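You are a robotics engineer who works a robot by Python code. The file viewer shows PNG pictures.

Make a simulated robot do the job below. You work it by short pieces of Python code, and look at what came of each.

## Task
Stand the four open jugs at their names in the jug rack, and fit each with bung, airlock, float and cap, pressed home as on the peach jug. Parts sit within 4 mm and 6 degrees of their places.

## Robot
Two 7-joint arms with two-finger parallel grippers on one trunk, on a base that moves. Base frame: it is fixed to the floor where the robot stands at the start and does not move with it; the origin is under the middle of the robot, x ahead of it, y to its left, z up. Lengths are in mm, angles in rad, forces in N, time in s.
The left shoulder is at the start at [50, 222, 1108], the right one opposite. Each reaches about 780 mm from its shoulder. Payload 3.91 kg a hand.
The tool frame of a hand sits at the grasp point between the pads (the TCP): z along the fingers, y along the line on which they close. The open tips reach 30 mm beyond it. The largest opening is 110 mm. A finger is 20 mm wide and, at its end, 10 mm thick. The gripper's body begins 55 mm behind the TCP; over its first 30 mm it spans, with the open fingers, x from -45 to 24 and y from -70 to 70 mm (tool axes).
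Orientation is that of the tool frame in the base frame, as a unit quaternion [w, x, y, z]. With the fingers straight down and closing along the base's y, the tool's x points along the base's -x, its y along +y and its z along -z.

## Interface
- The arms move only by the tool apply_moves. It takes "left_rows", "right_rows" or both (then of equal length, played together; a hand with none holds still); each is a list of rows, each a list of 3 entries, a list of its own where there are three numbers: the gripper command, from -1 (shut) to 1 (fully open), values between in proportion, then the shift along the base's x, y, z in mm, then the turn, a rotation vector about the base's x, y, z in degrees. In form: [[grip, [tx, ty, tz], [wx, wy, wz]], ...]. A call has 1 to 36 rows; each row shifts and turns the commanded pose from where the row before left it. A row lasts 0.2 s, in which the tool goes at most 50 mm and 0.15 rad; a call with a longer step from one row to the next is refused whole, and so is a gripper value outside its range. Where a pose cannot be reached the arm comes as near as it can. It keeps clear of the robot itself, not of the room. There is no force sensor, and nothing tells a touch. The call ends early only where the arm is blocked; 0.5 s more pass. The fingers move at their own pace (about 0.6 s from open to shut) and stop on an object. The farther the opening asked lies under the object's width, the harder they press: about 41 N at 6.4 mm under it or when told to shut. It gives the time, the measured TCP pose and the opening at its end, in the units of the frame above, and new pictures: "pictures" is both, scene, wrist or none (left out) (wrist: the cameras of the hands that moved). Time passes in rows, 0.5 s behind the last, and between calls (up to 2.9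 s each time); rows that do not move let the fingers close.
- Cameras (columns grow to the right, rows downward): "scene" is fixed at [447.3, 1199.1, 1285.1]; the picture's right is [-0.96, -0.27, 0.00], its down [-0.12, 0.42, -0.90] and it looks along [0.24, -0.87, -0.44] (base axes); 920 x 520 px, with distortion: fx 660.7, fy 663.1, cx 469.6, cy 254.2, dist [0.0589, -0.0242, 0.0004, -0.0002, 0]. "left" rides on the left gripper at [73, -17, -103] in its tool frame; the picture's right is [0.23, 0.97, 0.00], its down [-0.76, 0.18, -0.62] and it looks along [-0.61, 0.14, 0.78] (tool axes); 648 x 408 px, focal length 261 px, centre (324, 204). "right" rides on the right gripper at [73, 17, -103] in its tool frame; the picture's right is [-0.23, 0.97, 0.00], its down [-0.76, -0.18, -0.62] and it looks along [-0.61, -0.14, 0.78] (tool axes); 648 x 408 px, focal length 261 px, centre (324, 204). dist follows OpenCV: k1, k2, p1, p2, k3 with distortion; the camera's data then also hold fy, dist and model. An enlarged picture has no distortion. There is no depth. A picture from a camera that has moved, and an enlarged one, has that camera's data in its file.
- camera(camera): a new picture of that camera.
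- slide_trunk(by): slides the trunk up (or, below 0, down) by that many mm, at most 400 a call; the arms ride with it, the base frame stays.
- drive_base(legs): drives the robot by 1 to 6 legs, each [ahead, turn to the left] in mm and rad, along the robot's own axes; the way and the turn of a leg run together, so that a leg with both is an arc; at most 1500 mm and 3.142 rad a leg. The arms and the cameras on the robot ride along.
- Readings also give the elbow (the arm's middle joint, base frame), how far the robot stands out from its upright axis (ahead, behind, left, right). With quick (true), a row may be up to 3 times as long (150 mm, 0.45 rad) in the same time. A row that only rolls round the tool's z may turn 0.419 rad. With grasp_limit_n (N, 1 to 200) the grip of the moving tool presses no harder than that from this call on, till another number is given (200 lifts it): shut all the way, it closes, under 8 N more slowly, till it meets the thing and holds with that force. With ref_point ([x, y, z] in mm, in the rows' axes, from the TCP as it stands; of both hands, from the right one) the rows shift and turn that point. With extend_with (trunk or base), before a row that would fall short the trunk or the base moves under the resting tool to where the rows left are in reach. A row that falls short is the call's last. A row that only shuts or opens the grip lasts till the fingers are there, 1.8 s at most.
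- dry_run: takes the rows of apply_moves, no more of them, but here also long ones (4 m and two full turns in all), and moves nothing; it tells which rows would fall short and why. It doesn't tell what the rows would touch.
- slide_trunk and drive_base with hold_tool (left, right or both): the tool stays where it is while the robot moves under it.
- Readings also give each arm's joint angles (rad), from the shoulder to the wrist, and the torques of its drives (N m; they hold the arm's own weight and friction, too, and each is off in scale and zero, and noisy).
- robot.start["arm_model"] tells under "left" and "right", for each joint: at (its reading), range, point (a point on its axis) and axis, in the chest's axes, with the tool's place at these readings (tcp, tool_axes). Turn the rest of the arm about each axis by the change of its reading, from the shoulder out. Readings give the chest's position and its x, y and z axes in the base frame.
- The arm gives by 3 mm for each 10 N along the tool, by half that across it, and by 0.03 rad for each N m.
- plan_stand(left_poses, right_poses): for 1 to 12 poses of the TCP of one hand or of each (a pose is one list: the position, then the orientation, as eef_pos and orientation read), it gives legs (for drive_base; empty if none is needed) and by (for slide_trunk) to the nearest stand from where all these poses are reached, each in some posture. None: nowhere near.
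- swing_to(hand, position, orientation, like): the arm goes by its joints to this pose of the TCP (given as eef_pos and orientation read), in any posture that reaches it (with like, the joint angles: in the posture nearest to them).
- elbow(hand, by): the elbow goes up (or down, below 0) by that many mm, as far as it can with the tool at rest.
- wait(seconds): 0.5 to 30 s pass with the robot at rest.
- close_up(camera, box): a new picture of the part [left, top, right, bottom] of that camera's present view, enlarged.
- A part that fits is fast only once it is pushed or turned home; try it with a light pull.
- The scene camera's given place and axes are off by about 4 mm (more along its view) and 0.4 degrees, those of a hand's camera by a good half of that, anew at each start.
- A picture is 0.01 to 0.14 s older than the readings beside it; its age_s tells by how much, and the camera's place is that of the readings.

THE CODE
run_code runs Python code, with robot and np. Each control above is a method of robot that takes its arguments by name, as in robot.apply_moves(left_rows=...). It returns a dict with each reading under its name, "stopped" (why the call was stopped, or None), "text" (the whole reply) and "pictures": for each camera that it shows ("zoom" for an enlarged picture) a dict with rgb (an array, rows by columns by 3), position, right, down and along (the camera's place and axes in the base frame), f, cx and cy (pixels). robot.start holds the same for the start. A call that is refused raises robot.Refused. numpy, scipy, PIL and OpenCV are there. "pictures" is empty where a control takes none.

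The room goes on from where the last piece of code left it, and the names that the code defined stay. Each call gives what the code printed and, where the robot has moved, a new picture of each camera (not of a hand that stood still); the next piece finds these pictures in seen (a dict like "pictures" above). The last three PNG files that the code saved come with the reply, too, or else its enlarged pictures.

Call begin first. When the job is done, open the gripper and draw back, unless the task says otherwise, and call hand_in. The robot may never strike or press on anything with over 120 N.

Request:
begin()

```text
The code runs in /workdir/runs/start0.
clock: 0.0
left_eef_pos: [335.6, 223.5, 1113.9]
left_orientation: [0.0, 0.0, 1.0, 0.0]
left_opening: 110.0
left_joint angles: [-0.281, 2.367, 0.698, 2.018, -0.77, 1.471, -2.337]
left_joint torques: [7.44, 4.33, 3.56, -3.55, 0.01, 0.0, 0.02]
left_elbow: [126.2, 421.1, 1317.1]
right_eef_pos: [397.6, -65.7, 1015.6]
right_orientation: [0.0, 0.001, 1.0, 0.0]
right_opening: 110.2
right_joint angles: [1.682, 0.457, -1.379, 1.803, -1.414, 1.78, -1.768]
right_joint torques: [12.68, -1.04, 5.71, -0.7, -0.06, 0.05, -0.1]
right_elbow: [321.8, -334.7, 1145.0]
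trunk travel left (down, up): [-350.0, 132.0]
robot x, y, heading: [2.2, -3.0, -0.001]
stands out: [443.0, 293.0, 494.0, 396.0]
chest position: [0.6, 0.8, 1109.0]
chest axes: [[1.0, 0.0, 0.0], [0.0, 1.0, 0.0], [0.0, 0.0, 1.0]]
at 0 s; pictures: scene, right, left
```

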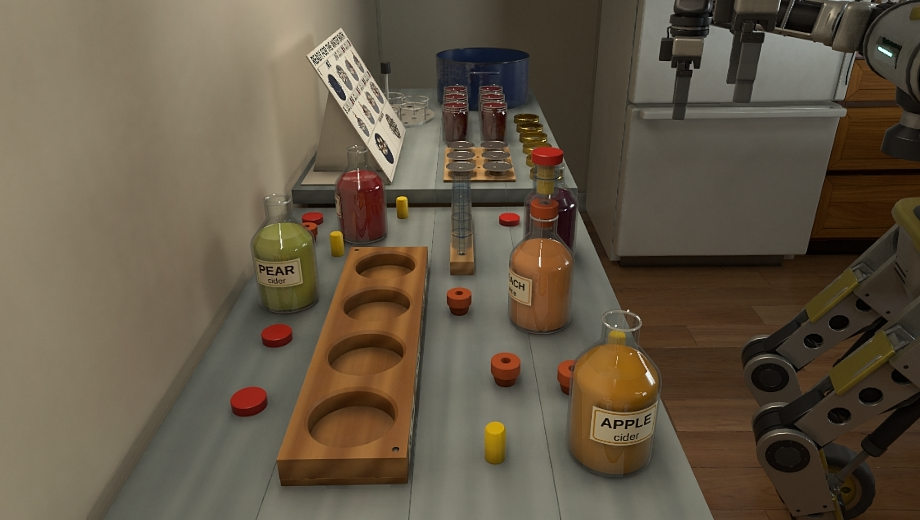

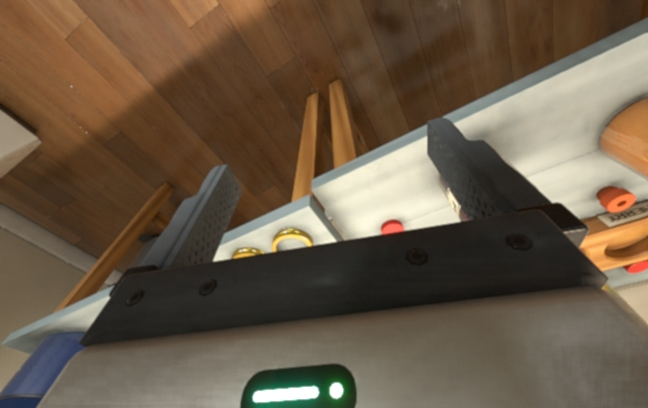

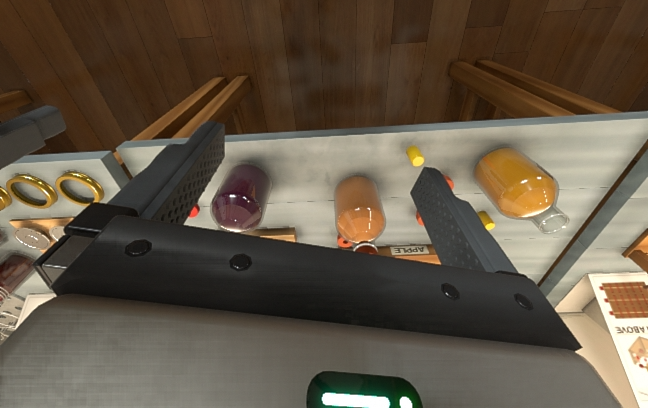

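```python
import json, time
from PIL import Image
st=robot.start
for k,v in st.items():
    if k not in('pictures','text'): print(k, v)
for k,p in st['pictures'].items():
    print(k,{a:(b if a!='rgb' else b.shape) for a,b in p.items()})
z=robot.close_up(camera='scene',box=[220,130,460,330])
Image.fromarray(z['pictures']['zoom']['rgb']).save('a.png')
z=robot.close_up(camera='scene',box=[420,130,680,350])
Image.fromarray(z['pictures']['zoom']['rgb']).save('b.png')
z=robot.close_up(camera='scene',box=[400,290,700,500])
Image.fromarray(z['pictures']['zoom']['rgb']).save('c.png')
print({a:(b if a!='rgb' else b.shape) for a,b in z['pictures']['zoom'].items()})
```

```text
stopped None
clock 0.0
left_eef_pos [335.6, 223.5, 1113.9]
left_orientation [0.0, 0.0, 1.0, 0.0]
left_opening 110.0
left_joint angles [-0.281, 2.367, 0.698, 2.018, -0.77, 1.471, -2.337]
left_joint torques [7.44, 4.33, 3.56, -3.55, 0.01, 0.0, 0.02]
left_elbow [126.2, 421.1, 1317.1]
right_eef_pos [397.6, -65.7, 1015.6]
right_orientation [0.0, 0.001, 1.0, 0.0]
right_opening 110.2
right_joint angles [1.682, 0.457, -1.379, 1.803, -1.414, 1.78, -1.768]
right_joint torques [12.68, -1.04, 5.71, -0.7, -0.06, 0.05, -0.1]
right_elbow [321.8, -334.7, 1145.0]
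trunk travel left (down, up) [-350.0, 132.0]
robot x, y, heading [2.2, -3.0, -0.001]
stands out [443.0, 293.0, 494.0, 396.0]
chest position [0.6, 0.8, 1109.0]
chest axes [[1.0, 0.0, 0.0], [0.0, 1.0, 0.0], [0.0, 0.0, 1.0]]
arm_model {'left': {'at': [-0.28065, 2.36754, 0.69813, 2.01812, -0.76952, 1.47114, -2.33752], 'range': [[-1.15192, 2.96706], [-0.40143, 2.56563], [-2.56563, 2.56563], [0.03491, 2.51327], [-2.86234, 2.86234], [-2.00713, 2.00713], [-3.00197, 3.00197]], 'point': [[50.0, 157.8, 0.0], [50.0, 222.2, 0.0], [67.7, 284.7, 61.3], [126.1, 421.1, 208.9], [200.8, 363.7, 214.0], [335.9, 223.3, 194.6], [335.9, 223.3, 139.6]], 'axis': [[0.0, -1.0, 0.0], [0.9609, 0.0, -0.277], [-0.198, -0.6991, -0.6871], [0.4694, 0.5477, -0.6926], [-0.6902, 0.7168, 0.0992], [0.7204, 0.6936, -0.0003], [0.0, 0.0004, 1.0]], 'slides': [False, False, False, False, False, False, False], 'tcp': [335.9, 223.2, 4.6], 'tool_axes': [[-1.0, 0.0002, 0.0], [0.0002, 1.0, -0.0004], [0.0, -0.0004, -1.0]]}, 'right': {'at': [1.68302, 0.45728, -1.37811, 1.80293, -1.41389, 1.78111, -1.76854], 'range': [[-1.15192, 2.96706], [-0.40143, 2.56563], [-2.56563, 2.56563], [0.03491, 2.51327], [-2.86234, 2.86234], [-2.00713, 2.00713], [-3.00197, 3.00197]], 'point': [[50.0, -157.8, 0.0], [50.0, -222.2, 0.0], [129.6, -261.7, 9.0], [323.5, -336.0, 34.7], [360.6, -252.2, 57.0], [398.4, -64.5, 98.0], [398.4, -64.5, 43.0]], 'axis': [[0.0, -1.0, 0.0], [0.112, 0.0, -0.9937], [0.8916, -0.4416, 0.1005], [-0.194, -0.1719, 0.9658], [0.1931, 0.9586, 0.2094], [-0.9803, 0.1975, 0.0001], [0.0, 0.0007, -1.0]], 'slides': [False, False, False, False, False, False, False], 'tcp': [398.4, -64.4, -92.0], 'tool_axes': [[-1.0, 0.0011, 0.0], [0.0011, 1.0, 0.0007], [0.0, 0.0007, -1.0]]}}
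scene {'position': array([ 447.3, 1199.1, 1285.1]), 'right': array([-0.9636, -0.2673,  0.    ]), 'down': array([-0.1172,  0.4224, -0.8988]), 'along': array([ 0.2403, -0.8661, -0.4384]), 'f': 660.7, 'cx': 469.6, 'cy': 254.2, 'fy': 663.1, 'dist': array([ 0.0589, -0.0242,  0.0004, -0.0002,  0.    ]), 'model': 'radial', 'age_s': 0.048, 'rgb': (520, 920, 3)}
right {'position': array([ 324.5,  -46.5, 1119.4]), 'right': array([0.2271, 0.9739, 0.0029]), 'down': array([ 0.7611, -0.1793,  0.6233]), 'along': array([ 0.6076, -0.1393, -0.7819]), 'f': 261.3, 'cx': 324.0, 'cy': 204.0, 'age_s': 0.035, 'rgb': (408, 648, 3)}
left {'position': array([ 263.5,  206.1, 1217.1]), 'right': array([-2.281e-01,  9.736e-01, -1.000e-04]), 'down': array([0.7615, 0.1785, 0.6231]), 'along': array([ 0.6066,  0.142 , -0.7821]), 'f': 261.3, 'cx': 324.0, 'cy': 204.0, 'age_s': 0.028, 'rgb': (408, 648, 3)}
{'position': array([ 447.3, 1199.1, 1285.1]), 'right': array([-0.9636, -0.2673,  0.    ]), 'down': array([-0.1172,  0.4224, -0.8988]), 'along': array([ 0.2403, -0.8661, -0.4384]), 'f': 1648.7, 'cx': 261.1, 'cy': -88.4, 'age_s': 0.048, 'rgb': (518, 920, 3)}
at 0 s; pictures: a.png, b.png, c.png
```

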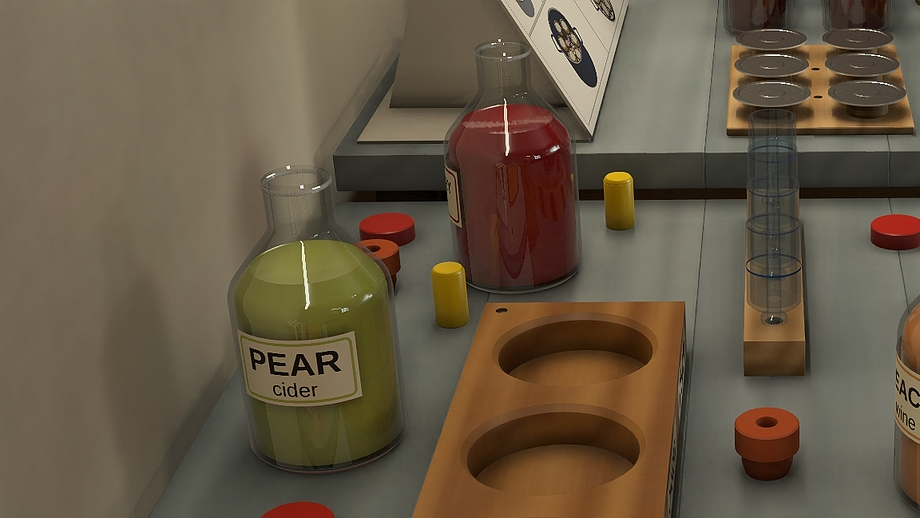

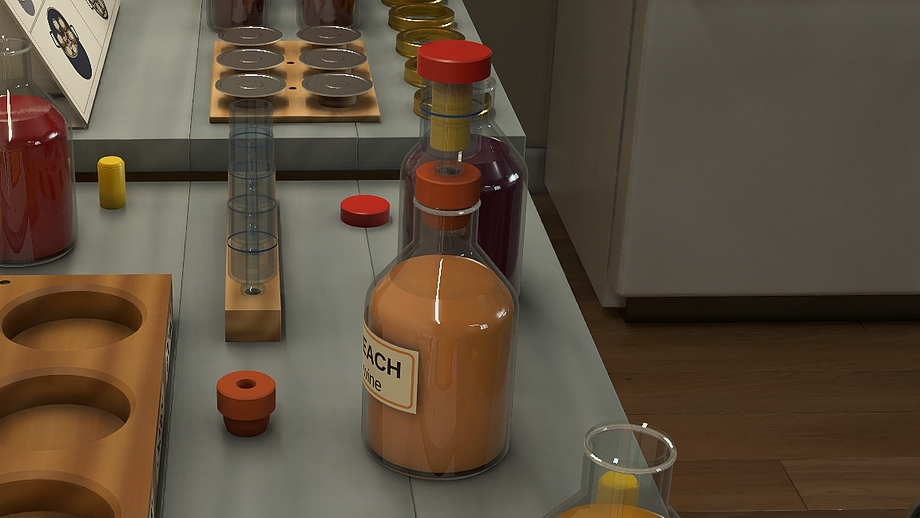

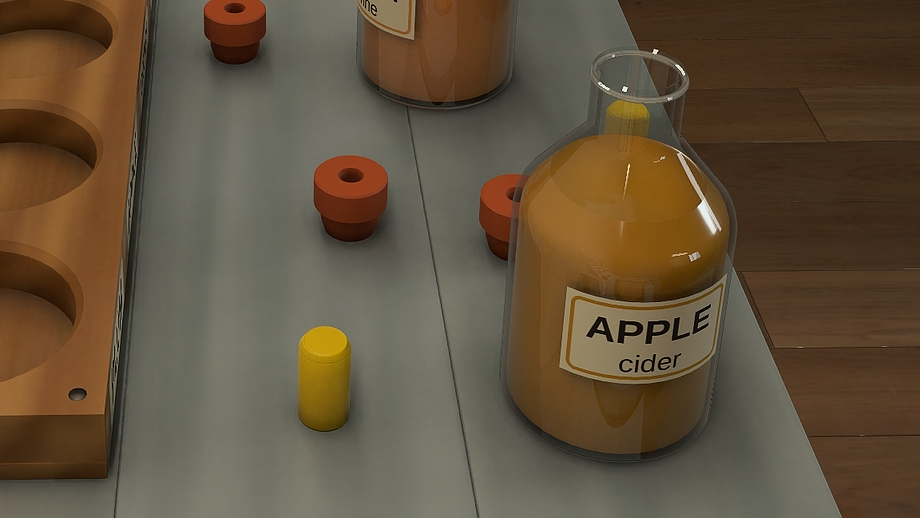

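```python
import cv2
from scipy.spatial.transform import Rotation as Rot
def ray(p,u,v):
    if 'dist' in p and p.get('dist') is not None:
        K=np.array([[p['f'],0,p['cx']],[0,p.get('fy',p['f']),p['cy']],[0,0,1.]])
        x,y=cv2.undistortPoints(np.array([[[u,v]]],float),K,np.array(p['dist'],float))[0,0]
    else:
        x=(u-p['cx'])/p['f']; y=(v-p['cy'])/p.get('fy',p['f'])
    d=np.array(p['along'])+x*np.array(p['right'])+y*np.array(p['down'])
    return np.array(p['position'],float), d/np.linalg.norm(d)
def proj(p,X):
    X=np.atleast_2d(np.array(X,float))-p['position']
    a=X@p['along']; x=X@p['right']/a; y=X@p['down']/a
    if p.get('dist') is not None:
        k1,k2,p1,p2,k3=p['dist']; r2=x*x+y*y; s=1+k1*r2+k2*r2*r2+k3*r2**3
        x,y=x*s+2*p1*x*y+p2*(r2+2*x*x), y*s+p1*(r2+2*y*y)+2*p2*x*y
    return np.stack([p['cx']+p['f']*x, p['cy']+p.get('fy',p['f'])*y],-1).squeeze()
def onz(p,u,v,z):
    o,d=ray(p,u,v); return o+d*(z-o[2])/d[2]
def tri(*obs):
    A=np.zeros((3,3));b=np.zeros(3);R=[]
    for p,u,v in obs:
        o,d=ray(p,u,v);M=np.eye(3)-np.outer(d,d);A+=M;b+=M@o;R.append((o,M))
    X=np.linalg.solve(A,b)
    return X,[round(float(np.linalg.norm(M@(X-o))),1) for o,M in R]
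np.set_printoptions(precision=1,suppress=True,linewidth=150)
S0=st['pictures']['scene'];L0=st['pictures']['left'];R0=st['pictures']['right']
print('apple mouth',tri((S0,622,320),(L0,555,222)))
print('float',tri((S0,495,428),(L0,490,222)))
print('float2',tri((S0,617,336),(L0,417,161)))
print('cap',tri((S0,509,217),(R0,392,227)))
print('bung',tri((S0,459,293),(R0,620,203)))
```

```text
apple mouth (array([447.6, 603.6, 928.5]), [4.9, 4.9])
float (array([565.1, 647.9, 796.4]), [7.7, 7.7])
float2 (array([455.7, 424. , 797.2]), [2.1, 2.1])
cap (array([692.6,   0.9, 765.9]), [7.8, 7.8])
bung (array([693.2, 361.9, 790.9]), [4.3, 4.3])
at 0 s; pictures: none, as the robot has not moved
```

```python
state={'r':st}
def upd(r):
    state['r']=r; return r
def pose(h):
    r=state['r']; q=r[h+'_orientation']
    return np.array(r[h+'_eef_pos'],float), Rot.from_quat([q[1],q[2],q[3],q[0]])
def quat(R):
    q=R.as_quat(); return [float(q[3]),float(q[0]),float(q[1]),float(q[2])]
grip={'left':1.0,'right':1.0}
def mkrows(p0,R0,p1,R1,g,step=45.,astep=0.14,nmin=1):
    d=np.array(p1,float)-p0; w=(R1*R0.inv()).as_rotvec()
    n=int(max(nmin,np.ceil(np.linalg.norm(d)/step),np.ceil(np.linalg.norm(w)/astep)))
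    return [[float(g),(d/n).tolist(),np.degrees(w/n).tolist()] for _ in range(n)]
def play(h,rows,**kw):
    r=None
    for i in range(0,len(rows),36):
        last=i+36>=len(rows)
        k=dict(kw)
        if not last: k.pop('pictures',None)
        r=upd(robot.apply_moves(**{h+'_rows':rows[i:i+36]},**k))
        if r['stopped']:
            print('STOPPED',r['stopped']); break
    return r
def goto(h,p=None,R=None,g=None,step=45.,astep=0.14,nmin=1,**kw):
    p0,R0=pose(h)
    if p is None:p=p0
    if R is None:R=R0
    if g is not None: grip[h]=g
    r=play(h,mkrows(p0,R0,p,R,grip[h],step,astep,nmin),**kw)
    p2,R2=pose(h)
    print(h,'at',p2,'err',p2-np.array(p),'ang err %.2f'%np.degrees((R2*R.inv()).magnitude()),'open',r[h+'_opening'])
    return r
DOWN=Rot.from_quat([0,1,0,0])
def save(p,name,s=1):
    im=Image.fromarray(p['rgb'])
    if s!=1: im=im.resize((int(im.width*s),int(im.height*s)),Image.LANCZOS)
    im.save(name)
def topview(p,z,x0=350,x1=1100,y0=-200,y1=900,s=1.0):
    # picture: up = +x, left=+y
    xs=np.arange(x1,x0,-1/s); ys=np.arange(y1,y0,-1/s)
    Y,X=np.meshgrid(ys,xs); P=np.stack([X,Y,np.full_like(X,z)],-1).reshape(-1,3)
    uv=proj(p,P).reshape(X.shape+(2,)).astype(np.float32)
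    im=cv2.remap(p['rgb'],uv[...,0],uv[...,1],cv2.INTER_CUBIC)
    return im
def grid(im,x0,x1,y0,y1,s,step=100):
    im=im.copy()
    for x in np.arange(np.ceil(x0/step)*step,x1,step):
        v=int((x1-x)*s); cv2.line(im,(0,v),(im.shape[1],v),(0,255,255),1); cv2.putText(im,str(int(x)),(2,v-2),0,0.45,(0,255,255),1)
    for y in np.arange(np.ceil(y0/step)*step,y1,step):
        u=int((y1-y)*s); cv2.line(im,(u,0),(u,im.shape[0]),(0,255,255),1); cv2.putText(im,str(int(y)),(u+2,12),0,0.45,(0,255,255),1)
    return im
Image.fromarray(grid(topview(S0,755,300,1200,-300,900),300,1200,-300,900,1)).save('a.png')
r=goto('left',[560,330,1120],DOWN)
print(r['text'])
```

```text
left at [ 556.9  329.7 1118.4] err [-3.1 -0.3 -1.6] ang err 0.26 open 110.0
clock: 2.2
left_eef_pos: [556.9, 329.7, 1118.4]
left_orientation: [0.002, 0.0, 1.0, -0.001]
left_opening: 110.0
left_joint angles: [-1.143, 2.557, 1.44, 0.796, -1.388, 1.89, -2.923]
left_joint torques: [16.01, 1.8, 3.11, -0.55, 0.14, -0.09, 0.08]
left_elbow: [289.3, 370.8, 1210.3]
left hand out of reach, approached as far as the arm can: row 6 (row 6: joint 1, 2 at its end (1 is at the shoulder); short by 4.0 mm and 0.0 rad)
right_eef_pos: [397.5, -65.6, 1015.8]
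right_orientation: [0.0, 0.001, 1.0, 0.0]
right_opening: 110.2
right_joint angles: [1.684, 0.457, -1.377, 1.801, -1.412, 1.782, -1.768]
right_joint torques: [12.78, -1.98, 6.0, -0.74, -0.02, 0.03, -0.17]
right_elbow: [324.6, -335.8, 1139.0]
left joints allow a turn about the tool's z of: [0.0, -5.934]
trunk travel left (down, up): [-350.0, 132.0]
robot x, y, heading: [2.2, -3.0, -0.001]
stands out: [602.0, 293.0, 430.0, 396.0]
chest position: [-0.5, -0.0, 1107.9]
chest axes: [[1.0, 0.0001, 0.0002], [-0.0001, 1.0, 0.0], [-0.0002, 0.0, 1.0]]
at 2 s; pictures: scene, left, a.png
```

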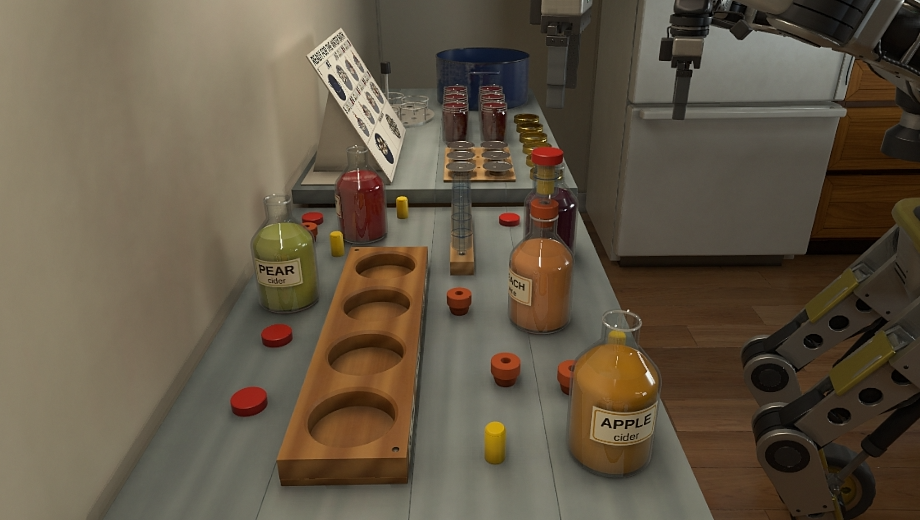

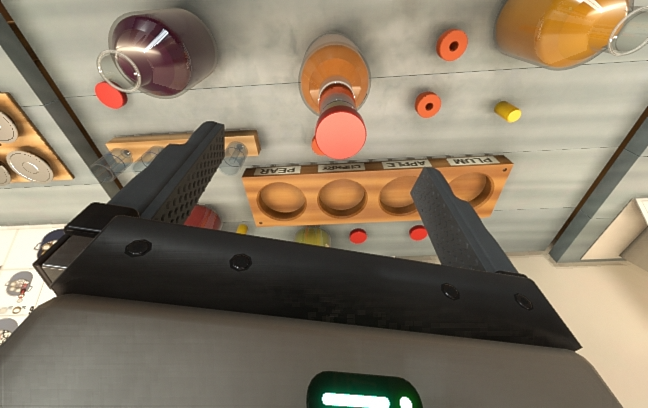

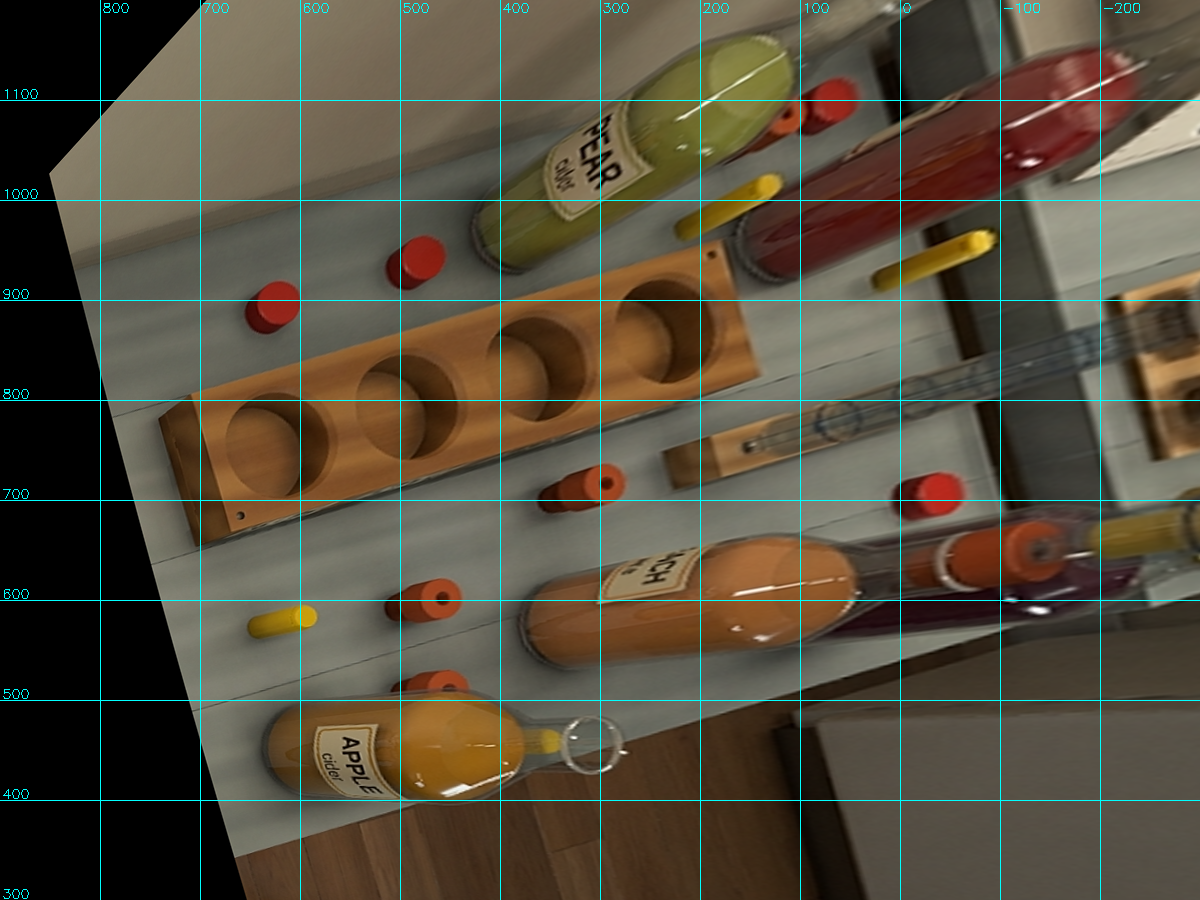

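```python
L1=seen['left']
z=robot.close_up(camera='left',box=[230,130,530,260]); save(z['pictures']['zoom'],'a.png'); 
Image.open('a.png').rotate(180).save('a.png')
z=robot.close_up(camera='left',box=[70,90,280,210]); save(z['pictures']['zoom'],'b.png')
z=robot.close_up(camera='scene',box=[620,0,920,520]); save(z['pictures']['zoom'],'c.png')
```

```text
at 2 s; pictures: a.png, b.png, c.png
```

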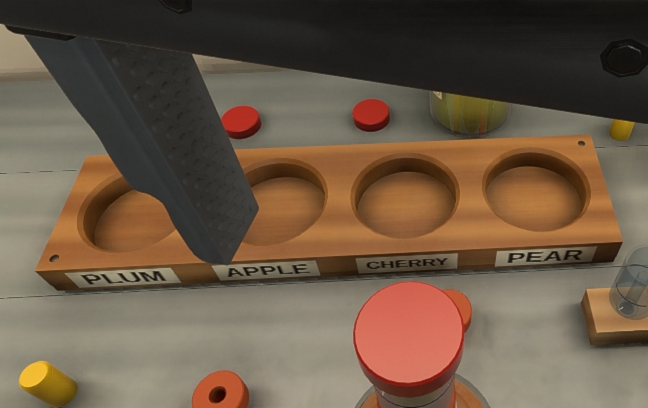

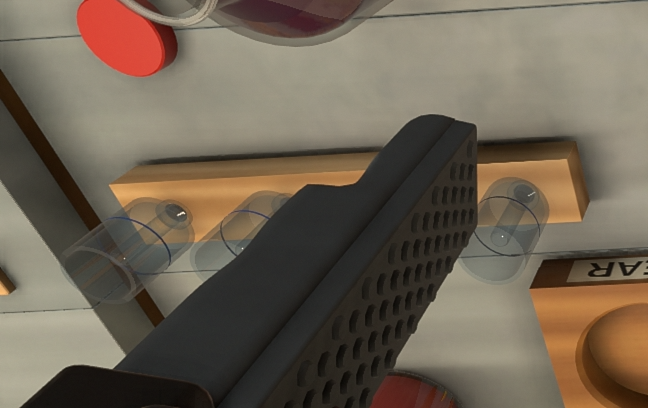

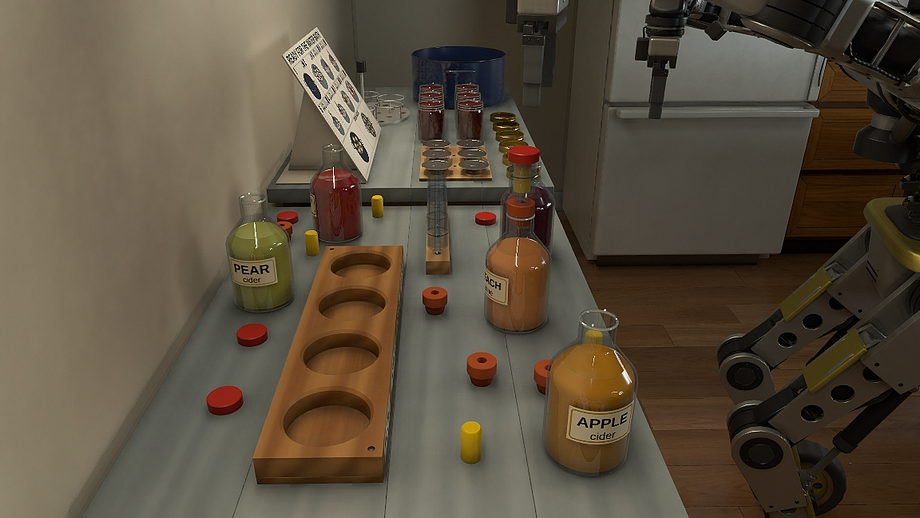

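```python
TH=np.radians(15.5); A=np.array([np.cos(TH),np.sin(TH),0]); B=np.array([-np.sin(TH),np.cos(TH),0]); Z=np.array([0,0,1.])
def T(X): 
    X=np.array(X,float); return np.stack([X@A,X@B,X[...,2]],-1)
def W(u,v=None,z=None):
    if v is None: u,v,z=u
    return u*A+v*B+z*Z
for uv in [(243,78),(222,78),(455,62),(480,62)]: print('foot',T(onz(L0,*uv,0)))
for uv in [(312,95),(335,82)]: print('foot',T(onz(R0,*uv,0)))
print('corner', T(tri((L0,120,143),(R0,312,182))[0]),tri((L0,120,143),(R0,312,182))[1])
for uv in [(708,518),(582,207)]: print('edge',T(onz(S0,*uv,750)))
for uv in [(120,143),(648,112)]: print('edge',T(onz(L0,*uv,750)))
print('bung',T(tri((S0,505.5,360.5),(L1,428,105))[0]),tri((S0,505.5,360.5),(L1,428,105))[1])
print('rack screw',T(tri((S0,395.5,449.5),(L1,504.5,170.5))[0]),tri((S0,395.5,449.5),(L1,504.5,170.5))[1])
print('rack screw2',T(tri((S0,356,250),(L1,260.5,221.5))[0]),tri((S0,356,250),(L1,260.5,221.5))[1])
print('peach cap',T(tri((S0,547.5,152),(L1,340.5,134.5))[0]),tri((S0,547.5,152),(L1,340.5,134.5))[1])
RT=Rot.from_rotvec([0,0,TH])
r=goto('left',[400,260,1120],DOWN)
r=goto('right',[400,-200,1120],DOWN)
print(r['text'])
```

```text
foot [ 571.1 -231.4    0. ]
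foot [ 567.5 -321.7    0. ]
foot [545.8 663.3   0. ]
foot [550.  767.1   0. ]
foot [ 558.4 -324.9    0. ]
foot [ 559.4 -219.2    0. ]
corner [ 508.1 -265.7  756.5] [3.6, 3.6]
edge [510.9 543.9 750. ]
edge [ 509.  -292.7  750. ]
edge [ 514.7 -273.7  750. ]
edge [494.3 699.3 750. ]
bung [701.9 333.6 790.1] [3.8, 3.8]
rack screw [827.1 501.1 796.8] [2.1, 2.1]
rack screw2 [945.   10.8 791. ] [2.6, 2.6]
peach cap [ 644.6  181.1 1018.1] [3.1, 3.1]
left at [ 399.8  255.1 1119.6] err [-0.2 -4.9 -0.4] ang err 0.28 open 110.0
right at [ 401.3 -199.3 1120.5] err [1.3 0.7 0.5] ang err 0.23 open 110.2
clock: 4.7
left_eef_pos: [400.0, 254.8, 1119.4]
left_orientation: [0.0, 0.001, 1.0, 0.0]
left_opening: 110.0
left_joint angles: [-0.752, 2.238, 1.182, 1.752, -1.045, 1.758, -2.344]
left_joint torques: [10.41, 4.52, 4.5, -2.35, -0.03, -0.03, 0.02]
left_elbow: [192.7, 444.9, 1246.7]
right_eef_pos: [401.3, -199.3, 1120.5]
right_orientation: [0.0, 0.0, 1.0, 0.002]
right_opening: 110.2
right_joint angles: [2.1, 0.801, -1.576, 1.751, -1.127, 1.862, -2.126]
right_joint torques: [10.63, -3.79, 5.64, -1.78, -0.05, 0.05, -0.12]
right_elbow: [238.8, -419.9, 1217.0]
right joints allow a turn about the tool's z of: [5.411, -0.873]
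trunk travel left (down, up): [-350.0, 132.0]
robot x, y, heading: [2.2, -3.0, -0.001]
stands out: [448.0, 293.0, 515.0, 484.0]
chest position: [0.8, 1.0, 1106.4]
chest axes: [[1.0, 0.0001, -0.0002], [-0.0001, 1.0, -0.0001], [0.0002, 0.0001, 1.0]]
at 5 s; pictures: scene, right, left
```

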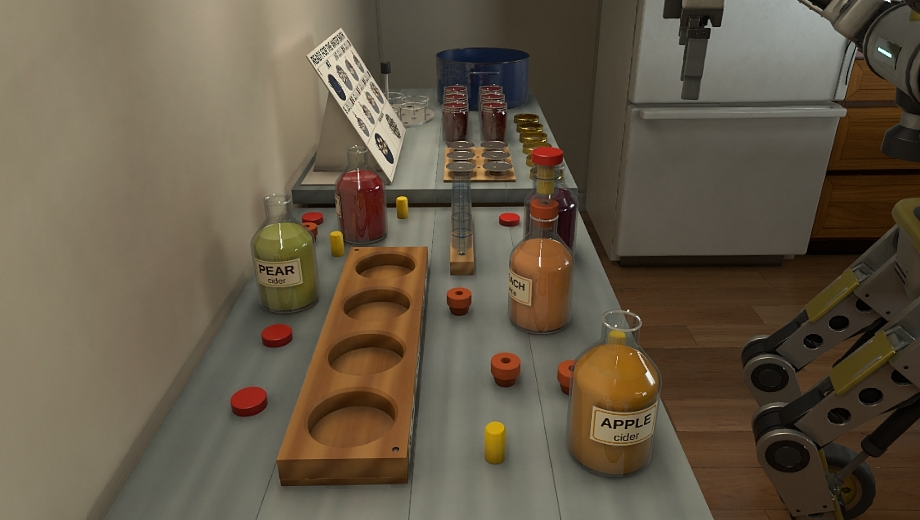

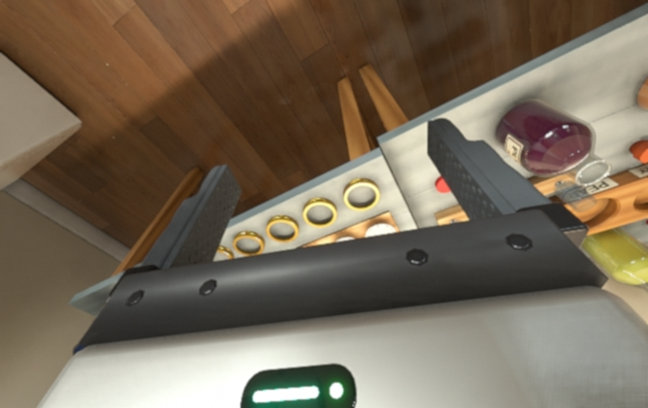

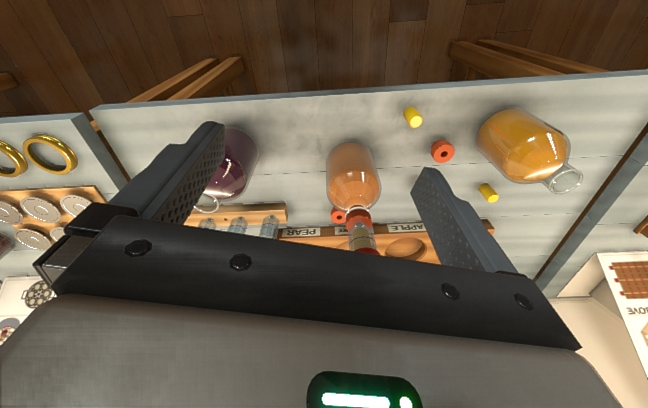

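```python
def base():
    return np.array(state['r']['robot x, y, heading'],float)
def wrap(a): return (a+np.pi)%(2*np.pi)-np.pi
tg=W(200,200,0); b=base(); d=tg[:2]-b[:2]; h=np.arctan2(d[1],d[0])
r=upd(robot.drive_base(legs=[[0,float(h-b[2])],[float(np.linalg.norm(d)),0],[0,float(TH-h)]]))
print(r['text']); print(T([*base()[:2],0]))
```

```text
clock: 11.8
left_eef_pos: [459.9, 603.2, 1120.5]
left_orientation: [0.001, -0.131, 0.991, 0.001]
left_opening: 110.0
left_joint angles: [-0.75, 2.236, 1.178, 1.758, -1.045, 1.752, -2.342]
left_joint torques: [9.75, 3.66, 4.42, -2.25, -0.03, -0.02, 0.03]
left_elbow: [209.7, 734.0, 1248.5]
right_eef_pos: [581.4, 167.3, 1118.8]
right_orientation: [-0.001, -0.132, 0.991, 0.0]
right_opening: 110.2
right_joint angles: [2.108, 0.799, -1.593, 1.751, -1.126, 1.854, -2.129]
right_joint torques: [10.76, -2.72, 5.43, -1.47, 0.0, -0.02, -0.09]
right_elbow: [483.9, -88.7, 1219.8]
trunk travel left (down, up): [-350.0, 132.0]
robot x, y, heading: [142.5, 254.7, 0.265]
stands out: [449.0, 293.0, 515.0, 484.0]
chest position: [140.6, 254.1, 1107.4]
chest axes: [[0.9651, 0.2621, 0.0001], [-0.2621, 0.9651, 0.0], [-0.0001, 0.0, 1.0]]
[205.4 207.4   0. ]
at 12 s; pictures: scene, right, left
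```

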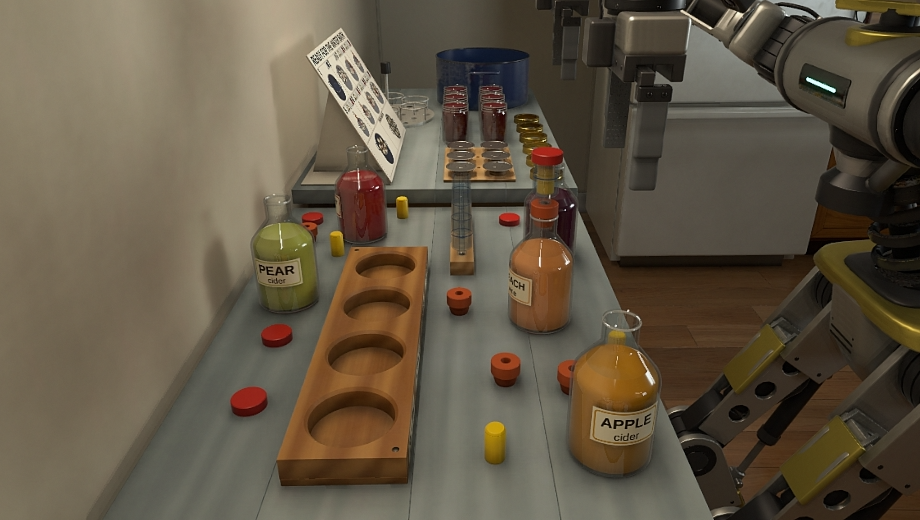

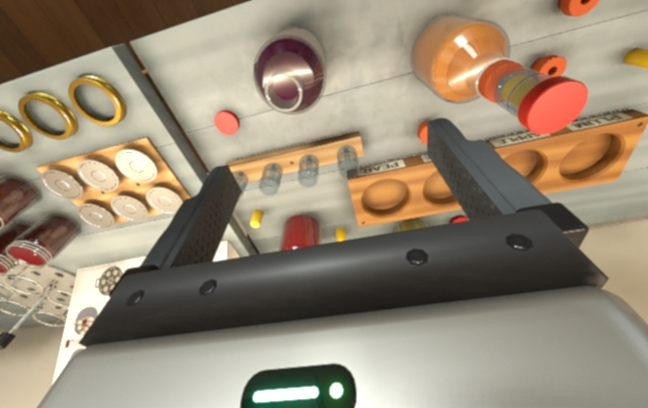

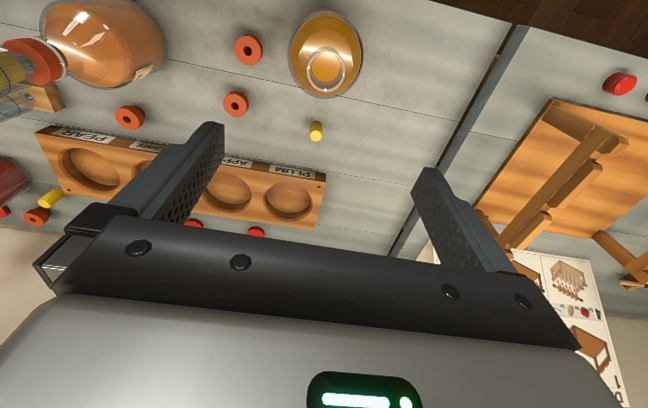

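```python
S=seen['scene']; L2=seen['left']; R2=seen['right']
def onv(p,u,v,vv):
    o,d=ray(p,u,v); return o+d*(vv-o@B)/(d@B)
def onu(p,u,v,uu):
    o,d=ray(p,u,v); return o+d*(uu-o@A)/(d@A)
for name,uv in [('pelvis',(814,256)),('thighR',(770,322)),('kneeR',(680,412)),('thighL',(820,395)),('waist',(870,215))]:
    print(name,[T(onv(S,*uv,vv)) for vv in (57,107,207,307,357)])
def tool(tilt=0,yaw=0,roll=0):
    # fingers down, tilted forward by tilt (deg), heading yaw (deg, from table normal), roll about vertical before tilt
    return Rot.from_rotvec([0,0,TH+np.radians(yaw)])*Rot.from_rotvec([0,-np.radians(tilt),0])*Rot.from_rotvec([0,0,np.radians(roll)])*DOWN
print(tool(30).as_matrix().round(2).tolist())
for tilt in (0,20,40):
  for u,v,z in [(1050,380,770),(890,300,1020),(890,300,900)]:
    try:
        r=robot.plan_stand(left_poses=[W(u,v,z).tolist()+quat(tool(tilt))]); print(tilt,u,v,z,r['text'])
    except robot.Refused as e: print('ref',e)
```

```text
pelvis [array([190.8,  57. , 804.5]), array([219.4, 107. , 829.1]), array([276.7, 207. , 878.1]), array([334. , 307. , 927.2]), array([362.6, 357. , 951.8])]
thighR [array([236.5,  57. , 678.9]), array([262.8, 107. , 709.8]), array([315.4, 207. , 771.8]), array([368. , 307. , 833.7]), array([394.3, 357. , 864.7])]
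kneeR [array([363. ,  57. , 484.6]), array([382.8, 107. , 525.5]), array([422.5, 207. , 607.3]), array([462.2, 307. , 689.1]), array([482. , 357. , 729.9])]
thighL [array([118.6,  57. , 525.9]), array([151. , 107. , 564.7]), array([215.6, 207. , 642.2]), array([280.3, 307. , 719.8]), array([312.6, 357. , 758.5])]
waist [array([120.9,  57. , 876.2]), array([153.1, 107. , 897.1]), array([217.5, 207. , 938.9]), array([281.9, 307. , 980.7]), array([ 314.1,  357. , 1001.5])]
[[-0.83, -0.27, 0.48], [-0.23, 0.96, 0.13], [-0.5, 0.0, -0.87]]
0 1050 380 770 legs: [[0.0, 0.785], [106.1, 0.0], [0.0, -1.833]]
by: -100.0
0 890 300 1020 legs: [[150.0, 0.0], [0.0, -0.262]]
by: 0.0
0 890 300 900 legs: [[150.0, 0.0], [0.0, -0.262]]
by: 0.0
20 1050 380 770 legs: [[0.0, 0.785], [106.1, 0.0], [0.0, -1.833]]
by: -100.0
20 890 300 1020 legs: [[150.0, 0.0]]
by: 0.0
20 890 300 900 legs: [[150.0, 0.0]]
by: 0.0
40 1050 380 770 legs: [[150.0, 0.0], [0.0, -0.262]]
by: -200.0
40 890 300 1020 legs: [[75.0, 0.0]]
by: 0.0
40 890 300 900 legs: [[75.0, 0.0]]
by: 0.0
at 12 s; pictures: scene
```

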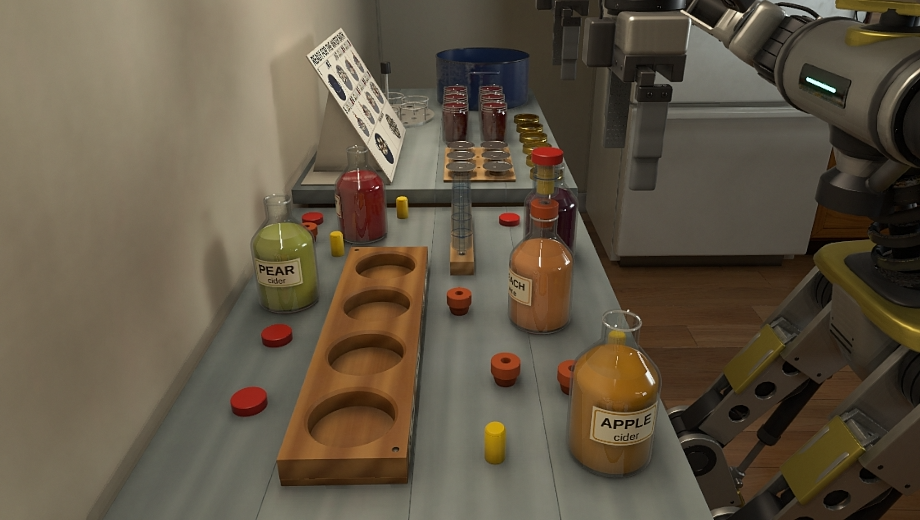

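```python
def dry(h,p,R,frm=None,g=1.):
    p0,R0=frm if frm is not None else pose(h)
    d=np.array(p,float)-p0; w=(R*R0.inv()).as_rotvec()
    r=robot.dry_run(**{h+'_rows':[[g,d.tolist(),np.degrees(w).tolist()]]})
    return r['text']
print(dry('left',W(560,560,1130),tool(0,0,120)))
print(dry('left',W(560,560,1130),tool(0,0,-120)))
```

```text
every row is in reach
left hand would fall short: row 1 (row 1: joint 6, 7 at its end (1 is at the shoulder); short by 74.0 mm and 1.361 rad; another posture of the arm reaches the last pose; with extend_with the robot looks for a place from which the rows are in reach)
at 12 s; pictures: scene
```

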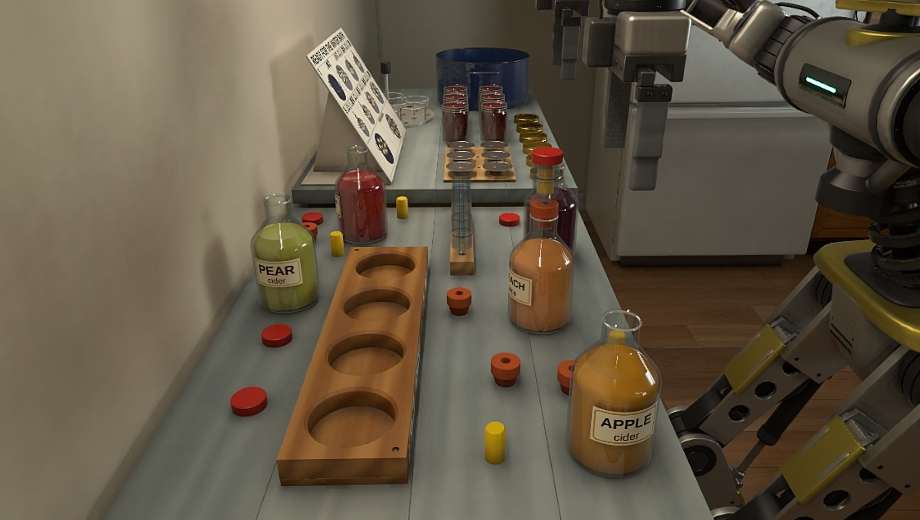

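```python
r=goto('left',W(560,560,1130),tool(0,0,110),astep=0.14)
r=goto('left',W(560,560,1130),tool(0,0,220),astep=0.14)
print(r['text'])
```

```text
left at [ 390.5  689.2 1130.3] err [ 0.5 -0.1  0.3] ang err 0.44 open 110.0
left at [ 389.1  691.5 1129. ] err [-0.9  2.2 -1. ] ang err 0.47 open 110.0
clock: 18.3
left_eef_pos: [389.1, 691.5, 1129.0]
left_orientation: [0.003, 0.886, 0.463, 0.0]
left_opening: 110.0
left_joint angles: [-0.19, 2.096, 0.555, 1.808, -0.977, 1.731, 1.185]
left_joint torques: [7.61, 8.63, 4.17, -2.92, 0.06, 0.02, 0.05]
left_elbow: [111.3, 736.8, 1262.3]
right_eef_pos: [581.4, 167.0, 1118.7]
right_orientation: [-0.001, -0.132, 0.991, -0.001]
right_opening: 110.2
right_joint angles: [2.107, 0.799, -1.593, 1.752, -1.126, 1.854, -2.129]
right_joint torques: [11.01, -3.49, 5.7, -1.75, -0.02, -0.04, -0.11]
right_elbow: [483.1, -91.2, 1223.5]
left joints allow a turn about the tool's z of: [4.363, -2.094]
trunk travel left (down, up): [-350.0, 132.0]
robot x, y, heading: [142.5, 254.8, 0.265]
stands out: [449.0, 293.0, 547.0, 484.0]
chest position: [140.8, 253.5, 1108.8]
chest axes: [[0.9651, 0.2618, 0.0001], [-0.2618, 0.9651, 0.0001], [0.0, -0.0001, 1.0]]
at 18 s; pictures: scene, left
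```

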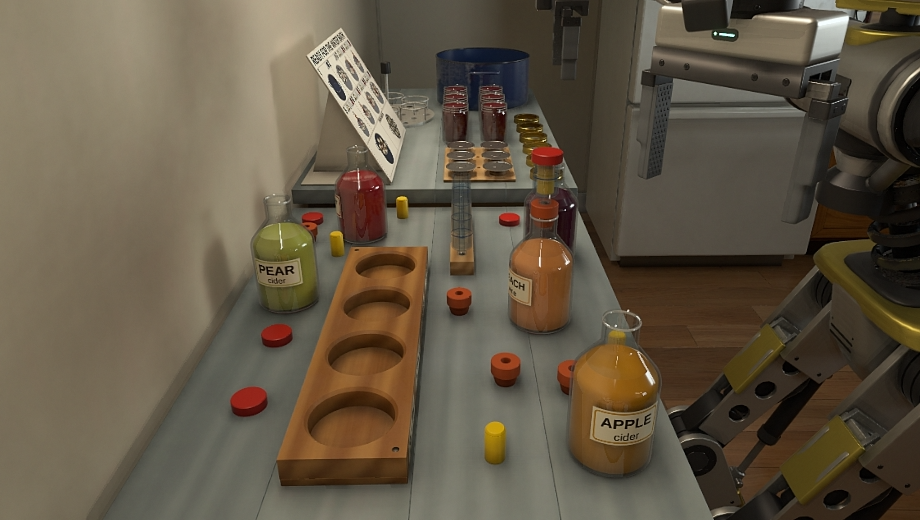

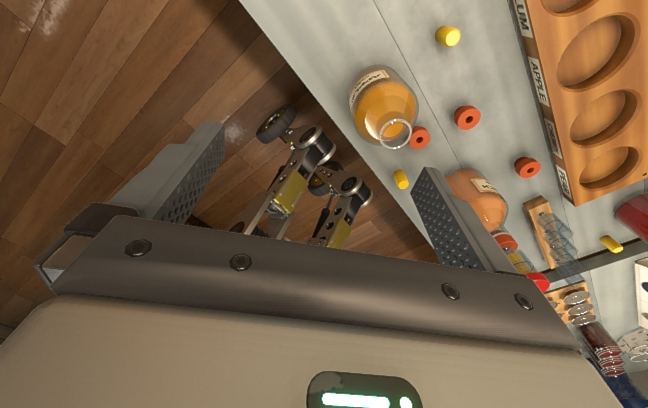

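```python
L3=seen['left']; S=seen['scene']
X,e=tri((S,697,458),(L3,349,186)); print('kneeR',T(X),e)
X,e=tri((S,770,335),(L3,340,235)); print('thighR',T(X),e)
X,e=tri((S,830,440),(L3,290,190)); print('thighL',T(X),e)
print('wheel',T(onz(L3,277,123,80)),T(onz(L3,322,178,80)))
print('kneeL',T(onz(L3,312,137,420)))
print(dry('left',W(560,560,1130),tool(0,0,220)*Rot.from_rotvec([0,-0.5,0])))
print((tool(0,0,220)*Rot.from_rotvec([0,-0.5,0])).apply([0,0,1])*100)
r=goto('left',W(560,560,1130),tool(0,0,220)*Rot.from_rotvec([0,-0.5,0]))
```

```text
kneeR [343.8 117.  431.3] [0.7, 0.7]
thighR [325.8 202.9 748. ] [15.2, 15.2]
thighL [294.9 362.1 690.9] [6.7, 6.7]
wheel [164.3 383.1  80. ] [146.2  24.5  80. ]
kneeL [353.3 348.4 420. ]
every row is in reach
[-27.2 -39.5 -87.8]
left at [ 388.8  688.7 1129.6] err [-1.2 -0.6 -0.4] ang err 0.42 open 110.0
at 19 s; pictures: scene, left
```

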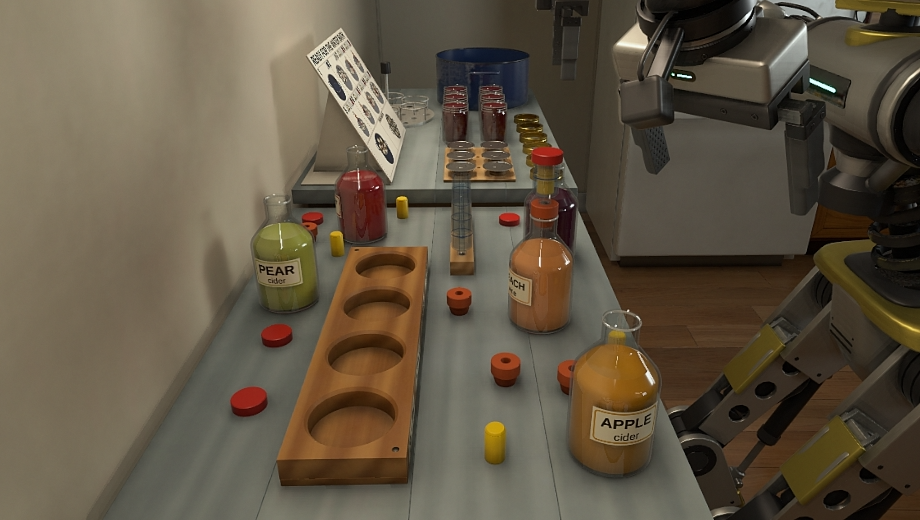

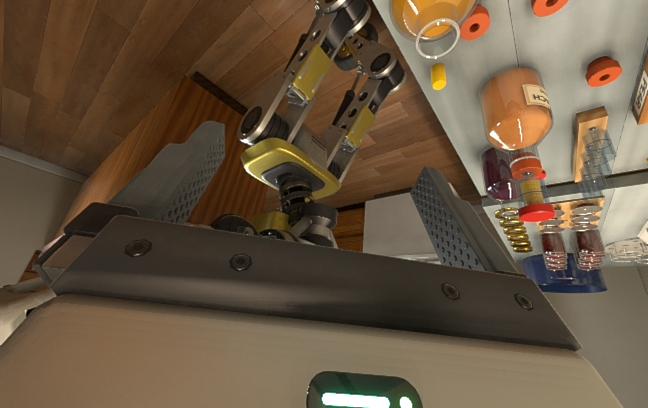

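```python
L4=seen['left']
r=goto('left',W(560,520,1130),tool(0,0,220))
r=goto('left',W(560,480,1120),tool(0,0,110))
r=goto('left',W(560,430,1120),tool(0,0,0))
r=upd(robot.drive_base(legs=[[160,0]]))
print(r['text']); print(T([*base()[:2],0]))
```

```text
left at [ 402.9  650.2 1131.4] err [ 2.2 -0.5  1.4] ang err 0.37 open 110.0
left at [ 411.2  611.  1118.7] err [-0.2 -1.2 -1.3] ang err 0.01 open 110.0
left at [ 425.2  563.2 1122.2] err [ 0.5 -0.8  2.2] ang err 0.40 open 110.0
clock: 28.6
left_eef_pos: [577.5, 605.6, 1122.8]
left_orientation: [0.001, -0.135, 0.991, 0.003]
left_opening: 110.0
left_joint angles: [-0.712, 2.22, 1.234, 1.929, -0.979, 1.744, -2.166]
left_joint torques: [9.39, 3.41, 4.26, -2.63, -0.02, -0.02, 0.01]
left_elbow: [353.3, 777.5, 1252.7]
right_eef_pos: [732.7, 208.6, 1118.8]
right_orientation: [-0.001, -0.132, 0.991, -0.001]
right_opening: 110.2
right_joint angles: [2.107, 0.798, -1.593, 1.751, -1.126, 1.854, -2.129]
right_joint torques: [11.2, -2.74, 5.29, -1.79, 0.03, 0.0, -0.13]
right_elbow: [634.0, -48.1, 1218.2]
trunk travel left (down, up): [-350.0, 132.0]
robot x, y, heading: [291.9, 291.8, 0.265]
stands out: [449.0, 293.0, 516.0, 484.0]
chest position: [293.6, 296.2, 1108.8]
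chest axes: [[0.9651, 0.2618, -0.0003], [-0.2618, 0.9651, 0.0], [0.0003, 0.0001, 1.0]]
[359.3 203.2   0. ]
at 29 s; pictures: scene, right, left
```

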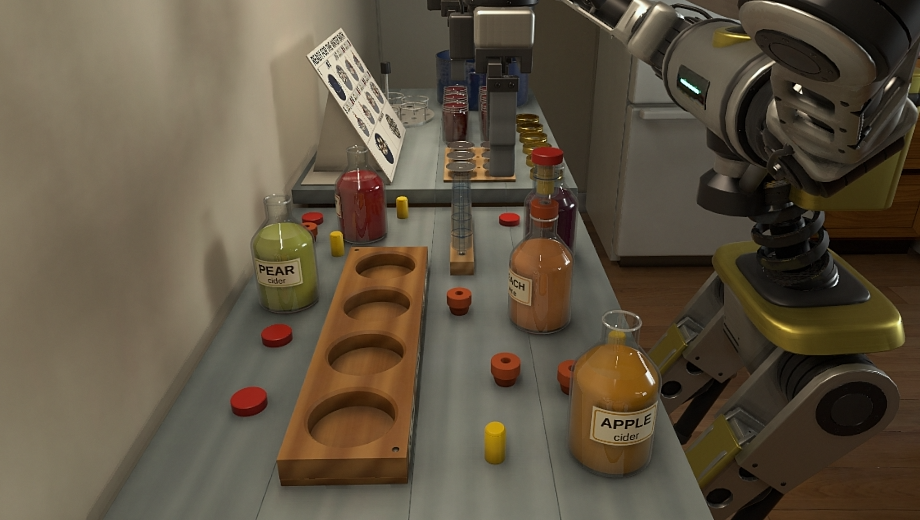

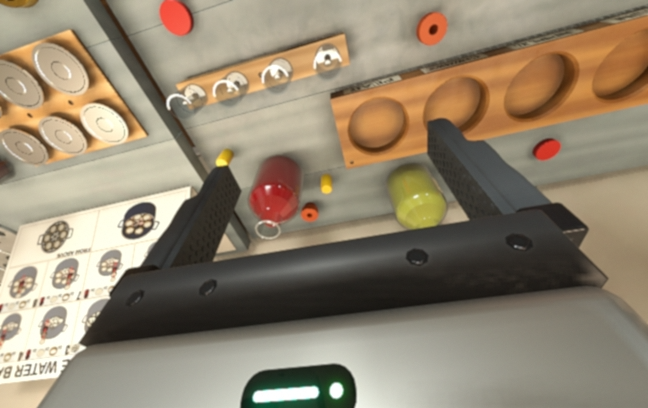

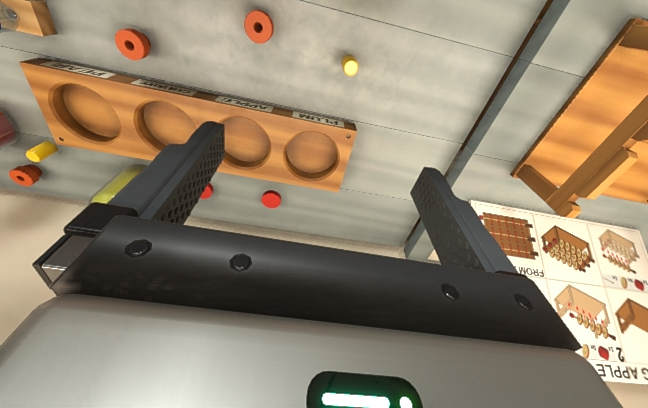

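```python
def zoom(cam,box):
    return robot.close_up(camera=cam,box=[float(b) for b in box])['pictures']['zoom']
t=time.time()
b0=robot.camera(camera='left')['pictures']['left']
z=zoom('left',[216,0,432,136]); print(time.time()-t,{a:(b if a!='rgb' else b.shape) for a,b in z.items()})
print(b0['position'],b0['along']*100)
# pixel convention check
g0=cv2.cvtColor(b0['rgb'][0:136,216:432],cv2.COLOR_RGB2GRAY).astype(np.float32)
g1=cv2.resize(cv2.cvtColor(z['rgb'],cv2.COLOR_RGB2GRAY).astype(np.float32),(216,136),interpolation=cv2.INTER_AREA)
print(cv2.phaseCorrelate(g0,g1))
save(z,'a.png')
z=zoom('right',[216,20,378,122]); save(z,'b.png')
z=zoom('right',[216,140,378,242]); save(z,'c.png')
np.set_printoptions(precision=2)
for d in [[0,0,0],[0,0,0],[1,0,0],[1,0,0],[-1,0,0],[0,1,0],[0,-1,0],[0,0,1],[0,0,-1],[0,0,-10],[0,0,10]]:
    p0,R0_=pose('left'); r=upd(robot.apply_moves(left_rows=[[1,d,[0,0,0]]])); p1,R1=pose('left')
    print(d,p1-p0,np.degrees((R1*R0_.inv()).as_rotvec()))
print(r['left_orientation'])
```

```text
1.1508402824401855 {'position': array([ 511.9,  570.1, 1225.7]), 'right': array([-0.5,  0.9,  0. ]), 'down': array([0.7, 0.4, 0.6]), 'along': array([ 0.5,  0.3, -0.8]), 'f': 784.0, 'cx': 324.0, 'cy': 612.0, 'age_s': 0.046, 'rgb': (408, 648, 3)}
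[ 511.9  570.1 1225.7] [ 54.7  30.4 -78. ]
((0.10081692813962206, 0.03983018354063006), 0.9969031554435996)
[0, 0, 0] [0.3 0.1 0.2] [0. 0. 0.]
[0, 0, 0] [0.  0.1 0. ] [0. 0. 0.]
[1, 0, 0] [ 0.6  1.2 -1.1] [0. 0. 0.]
[1, 0, 0] [ 1.3 -0.3 -0.3] [0. 0. 0.]
[-1, 0, 0] [-1.7  0.2  0.3] [0. 0. 0.]
[0, 1, 0] [0.5 0.4 0.1] [0. 0. 0.]
[0, -1, 0] [-0.1 -0.7 -1.8] [0. 0. 0.]
[0, 0, 1] [-1.1 -0.6  1.8] [0. 0. 0.]
[0, 0, -1] [ 1.4  1.3 -0.4] [0. 0. 0.]
[0, 0, -10] [ -0.4  -1.6 -10.8] [0. 0. 0.]
[0, 0, 10] [ 0.  -0.2  9.6] [0.1  0.13 0.  ]
[0.0, -0.135, 0.991, 0.004]
at 34 s; pictures: scene, a.png, b.png, c.png
```

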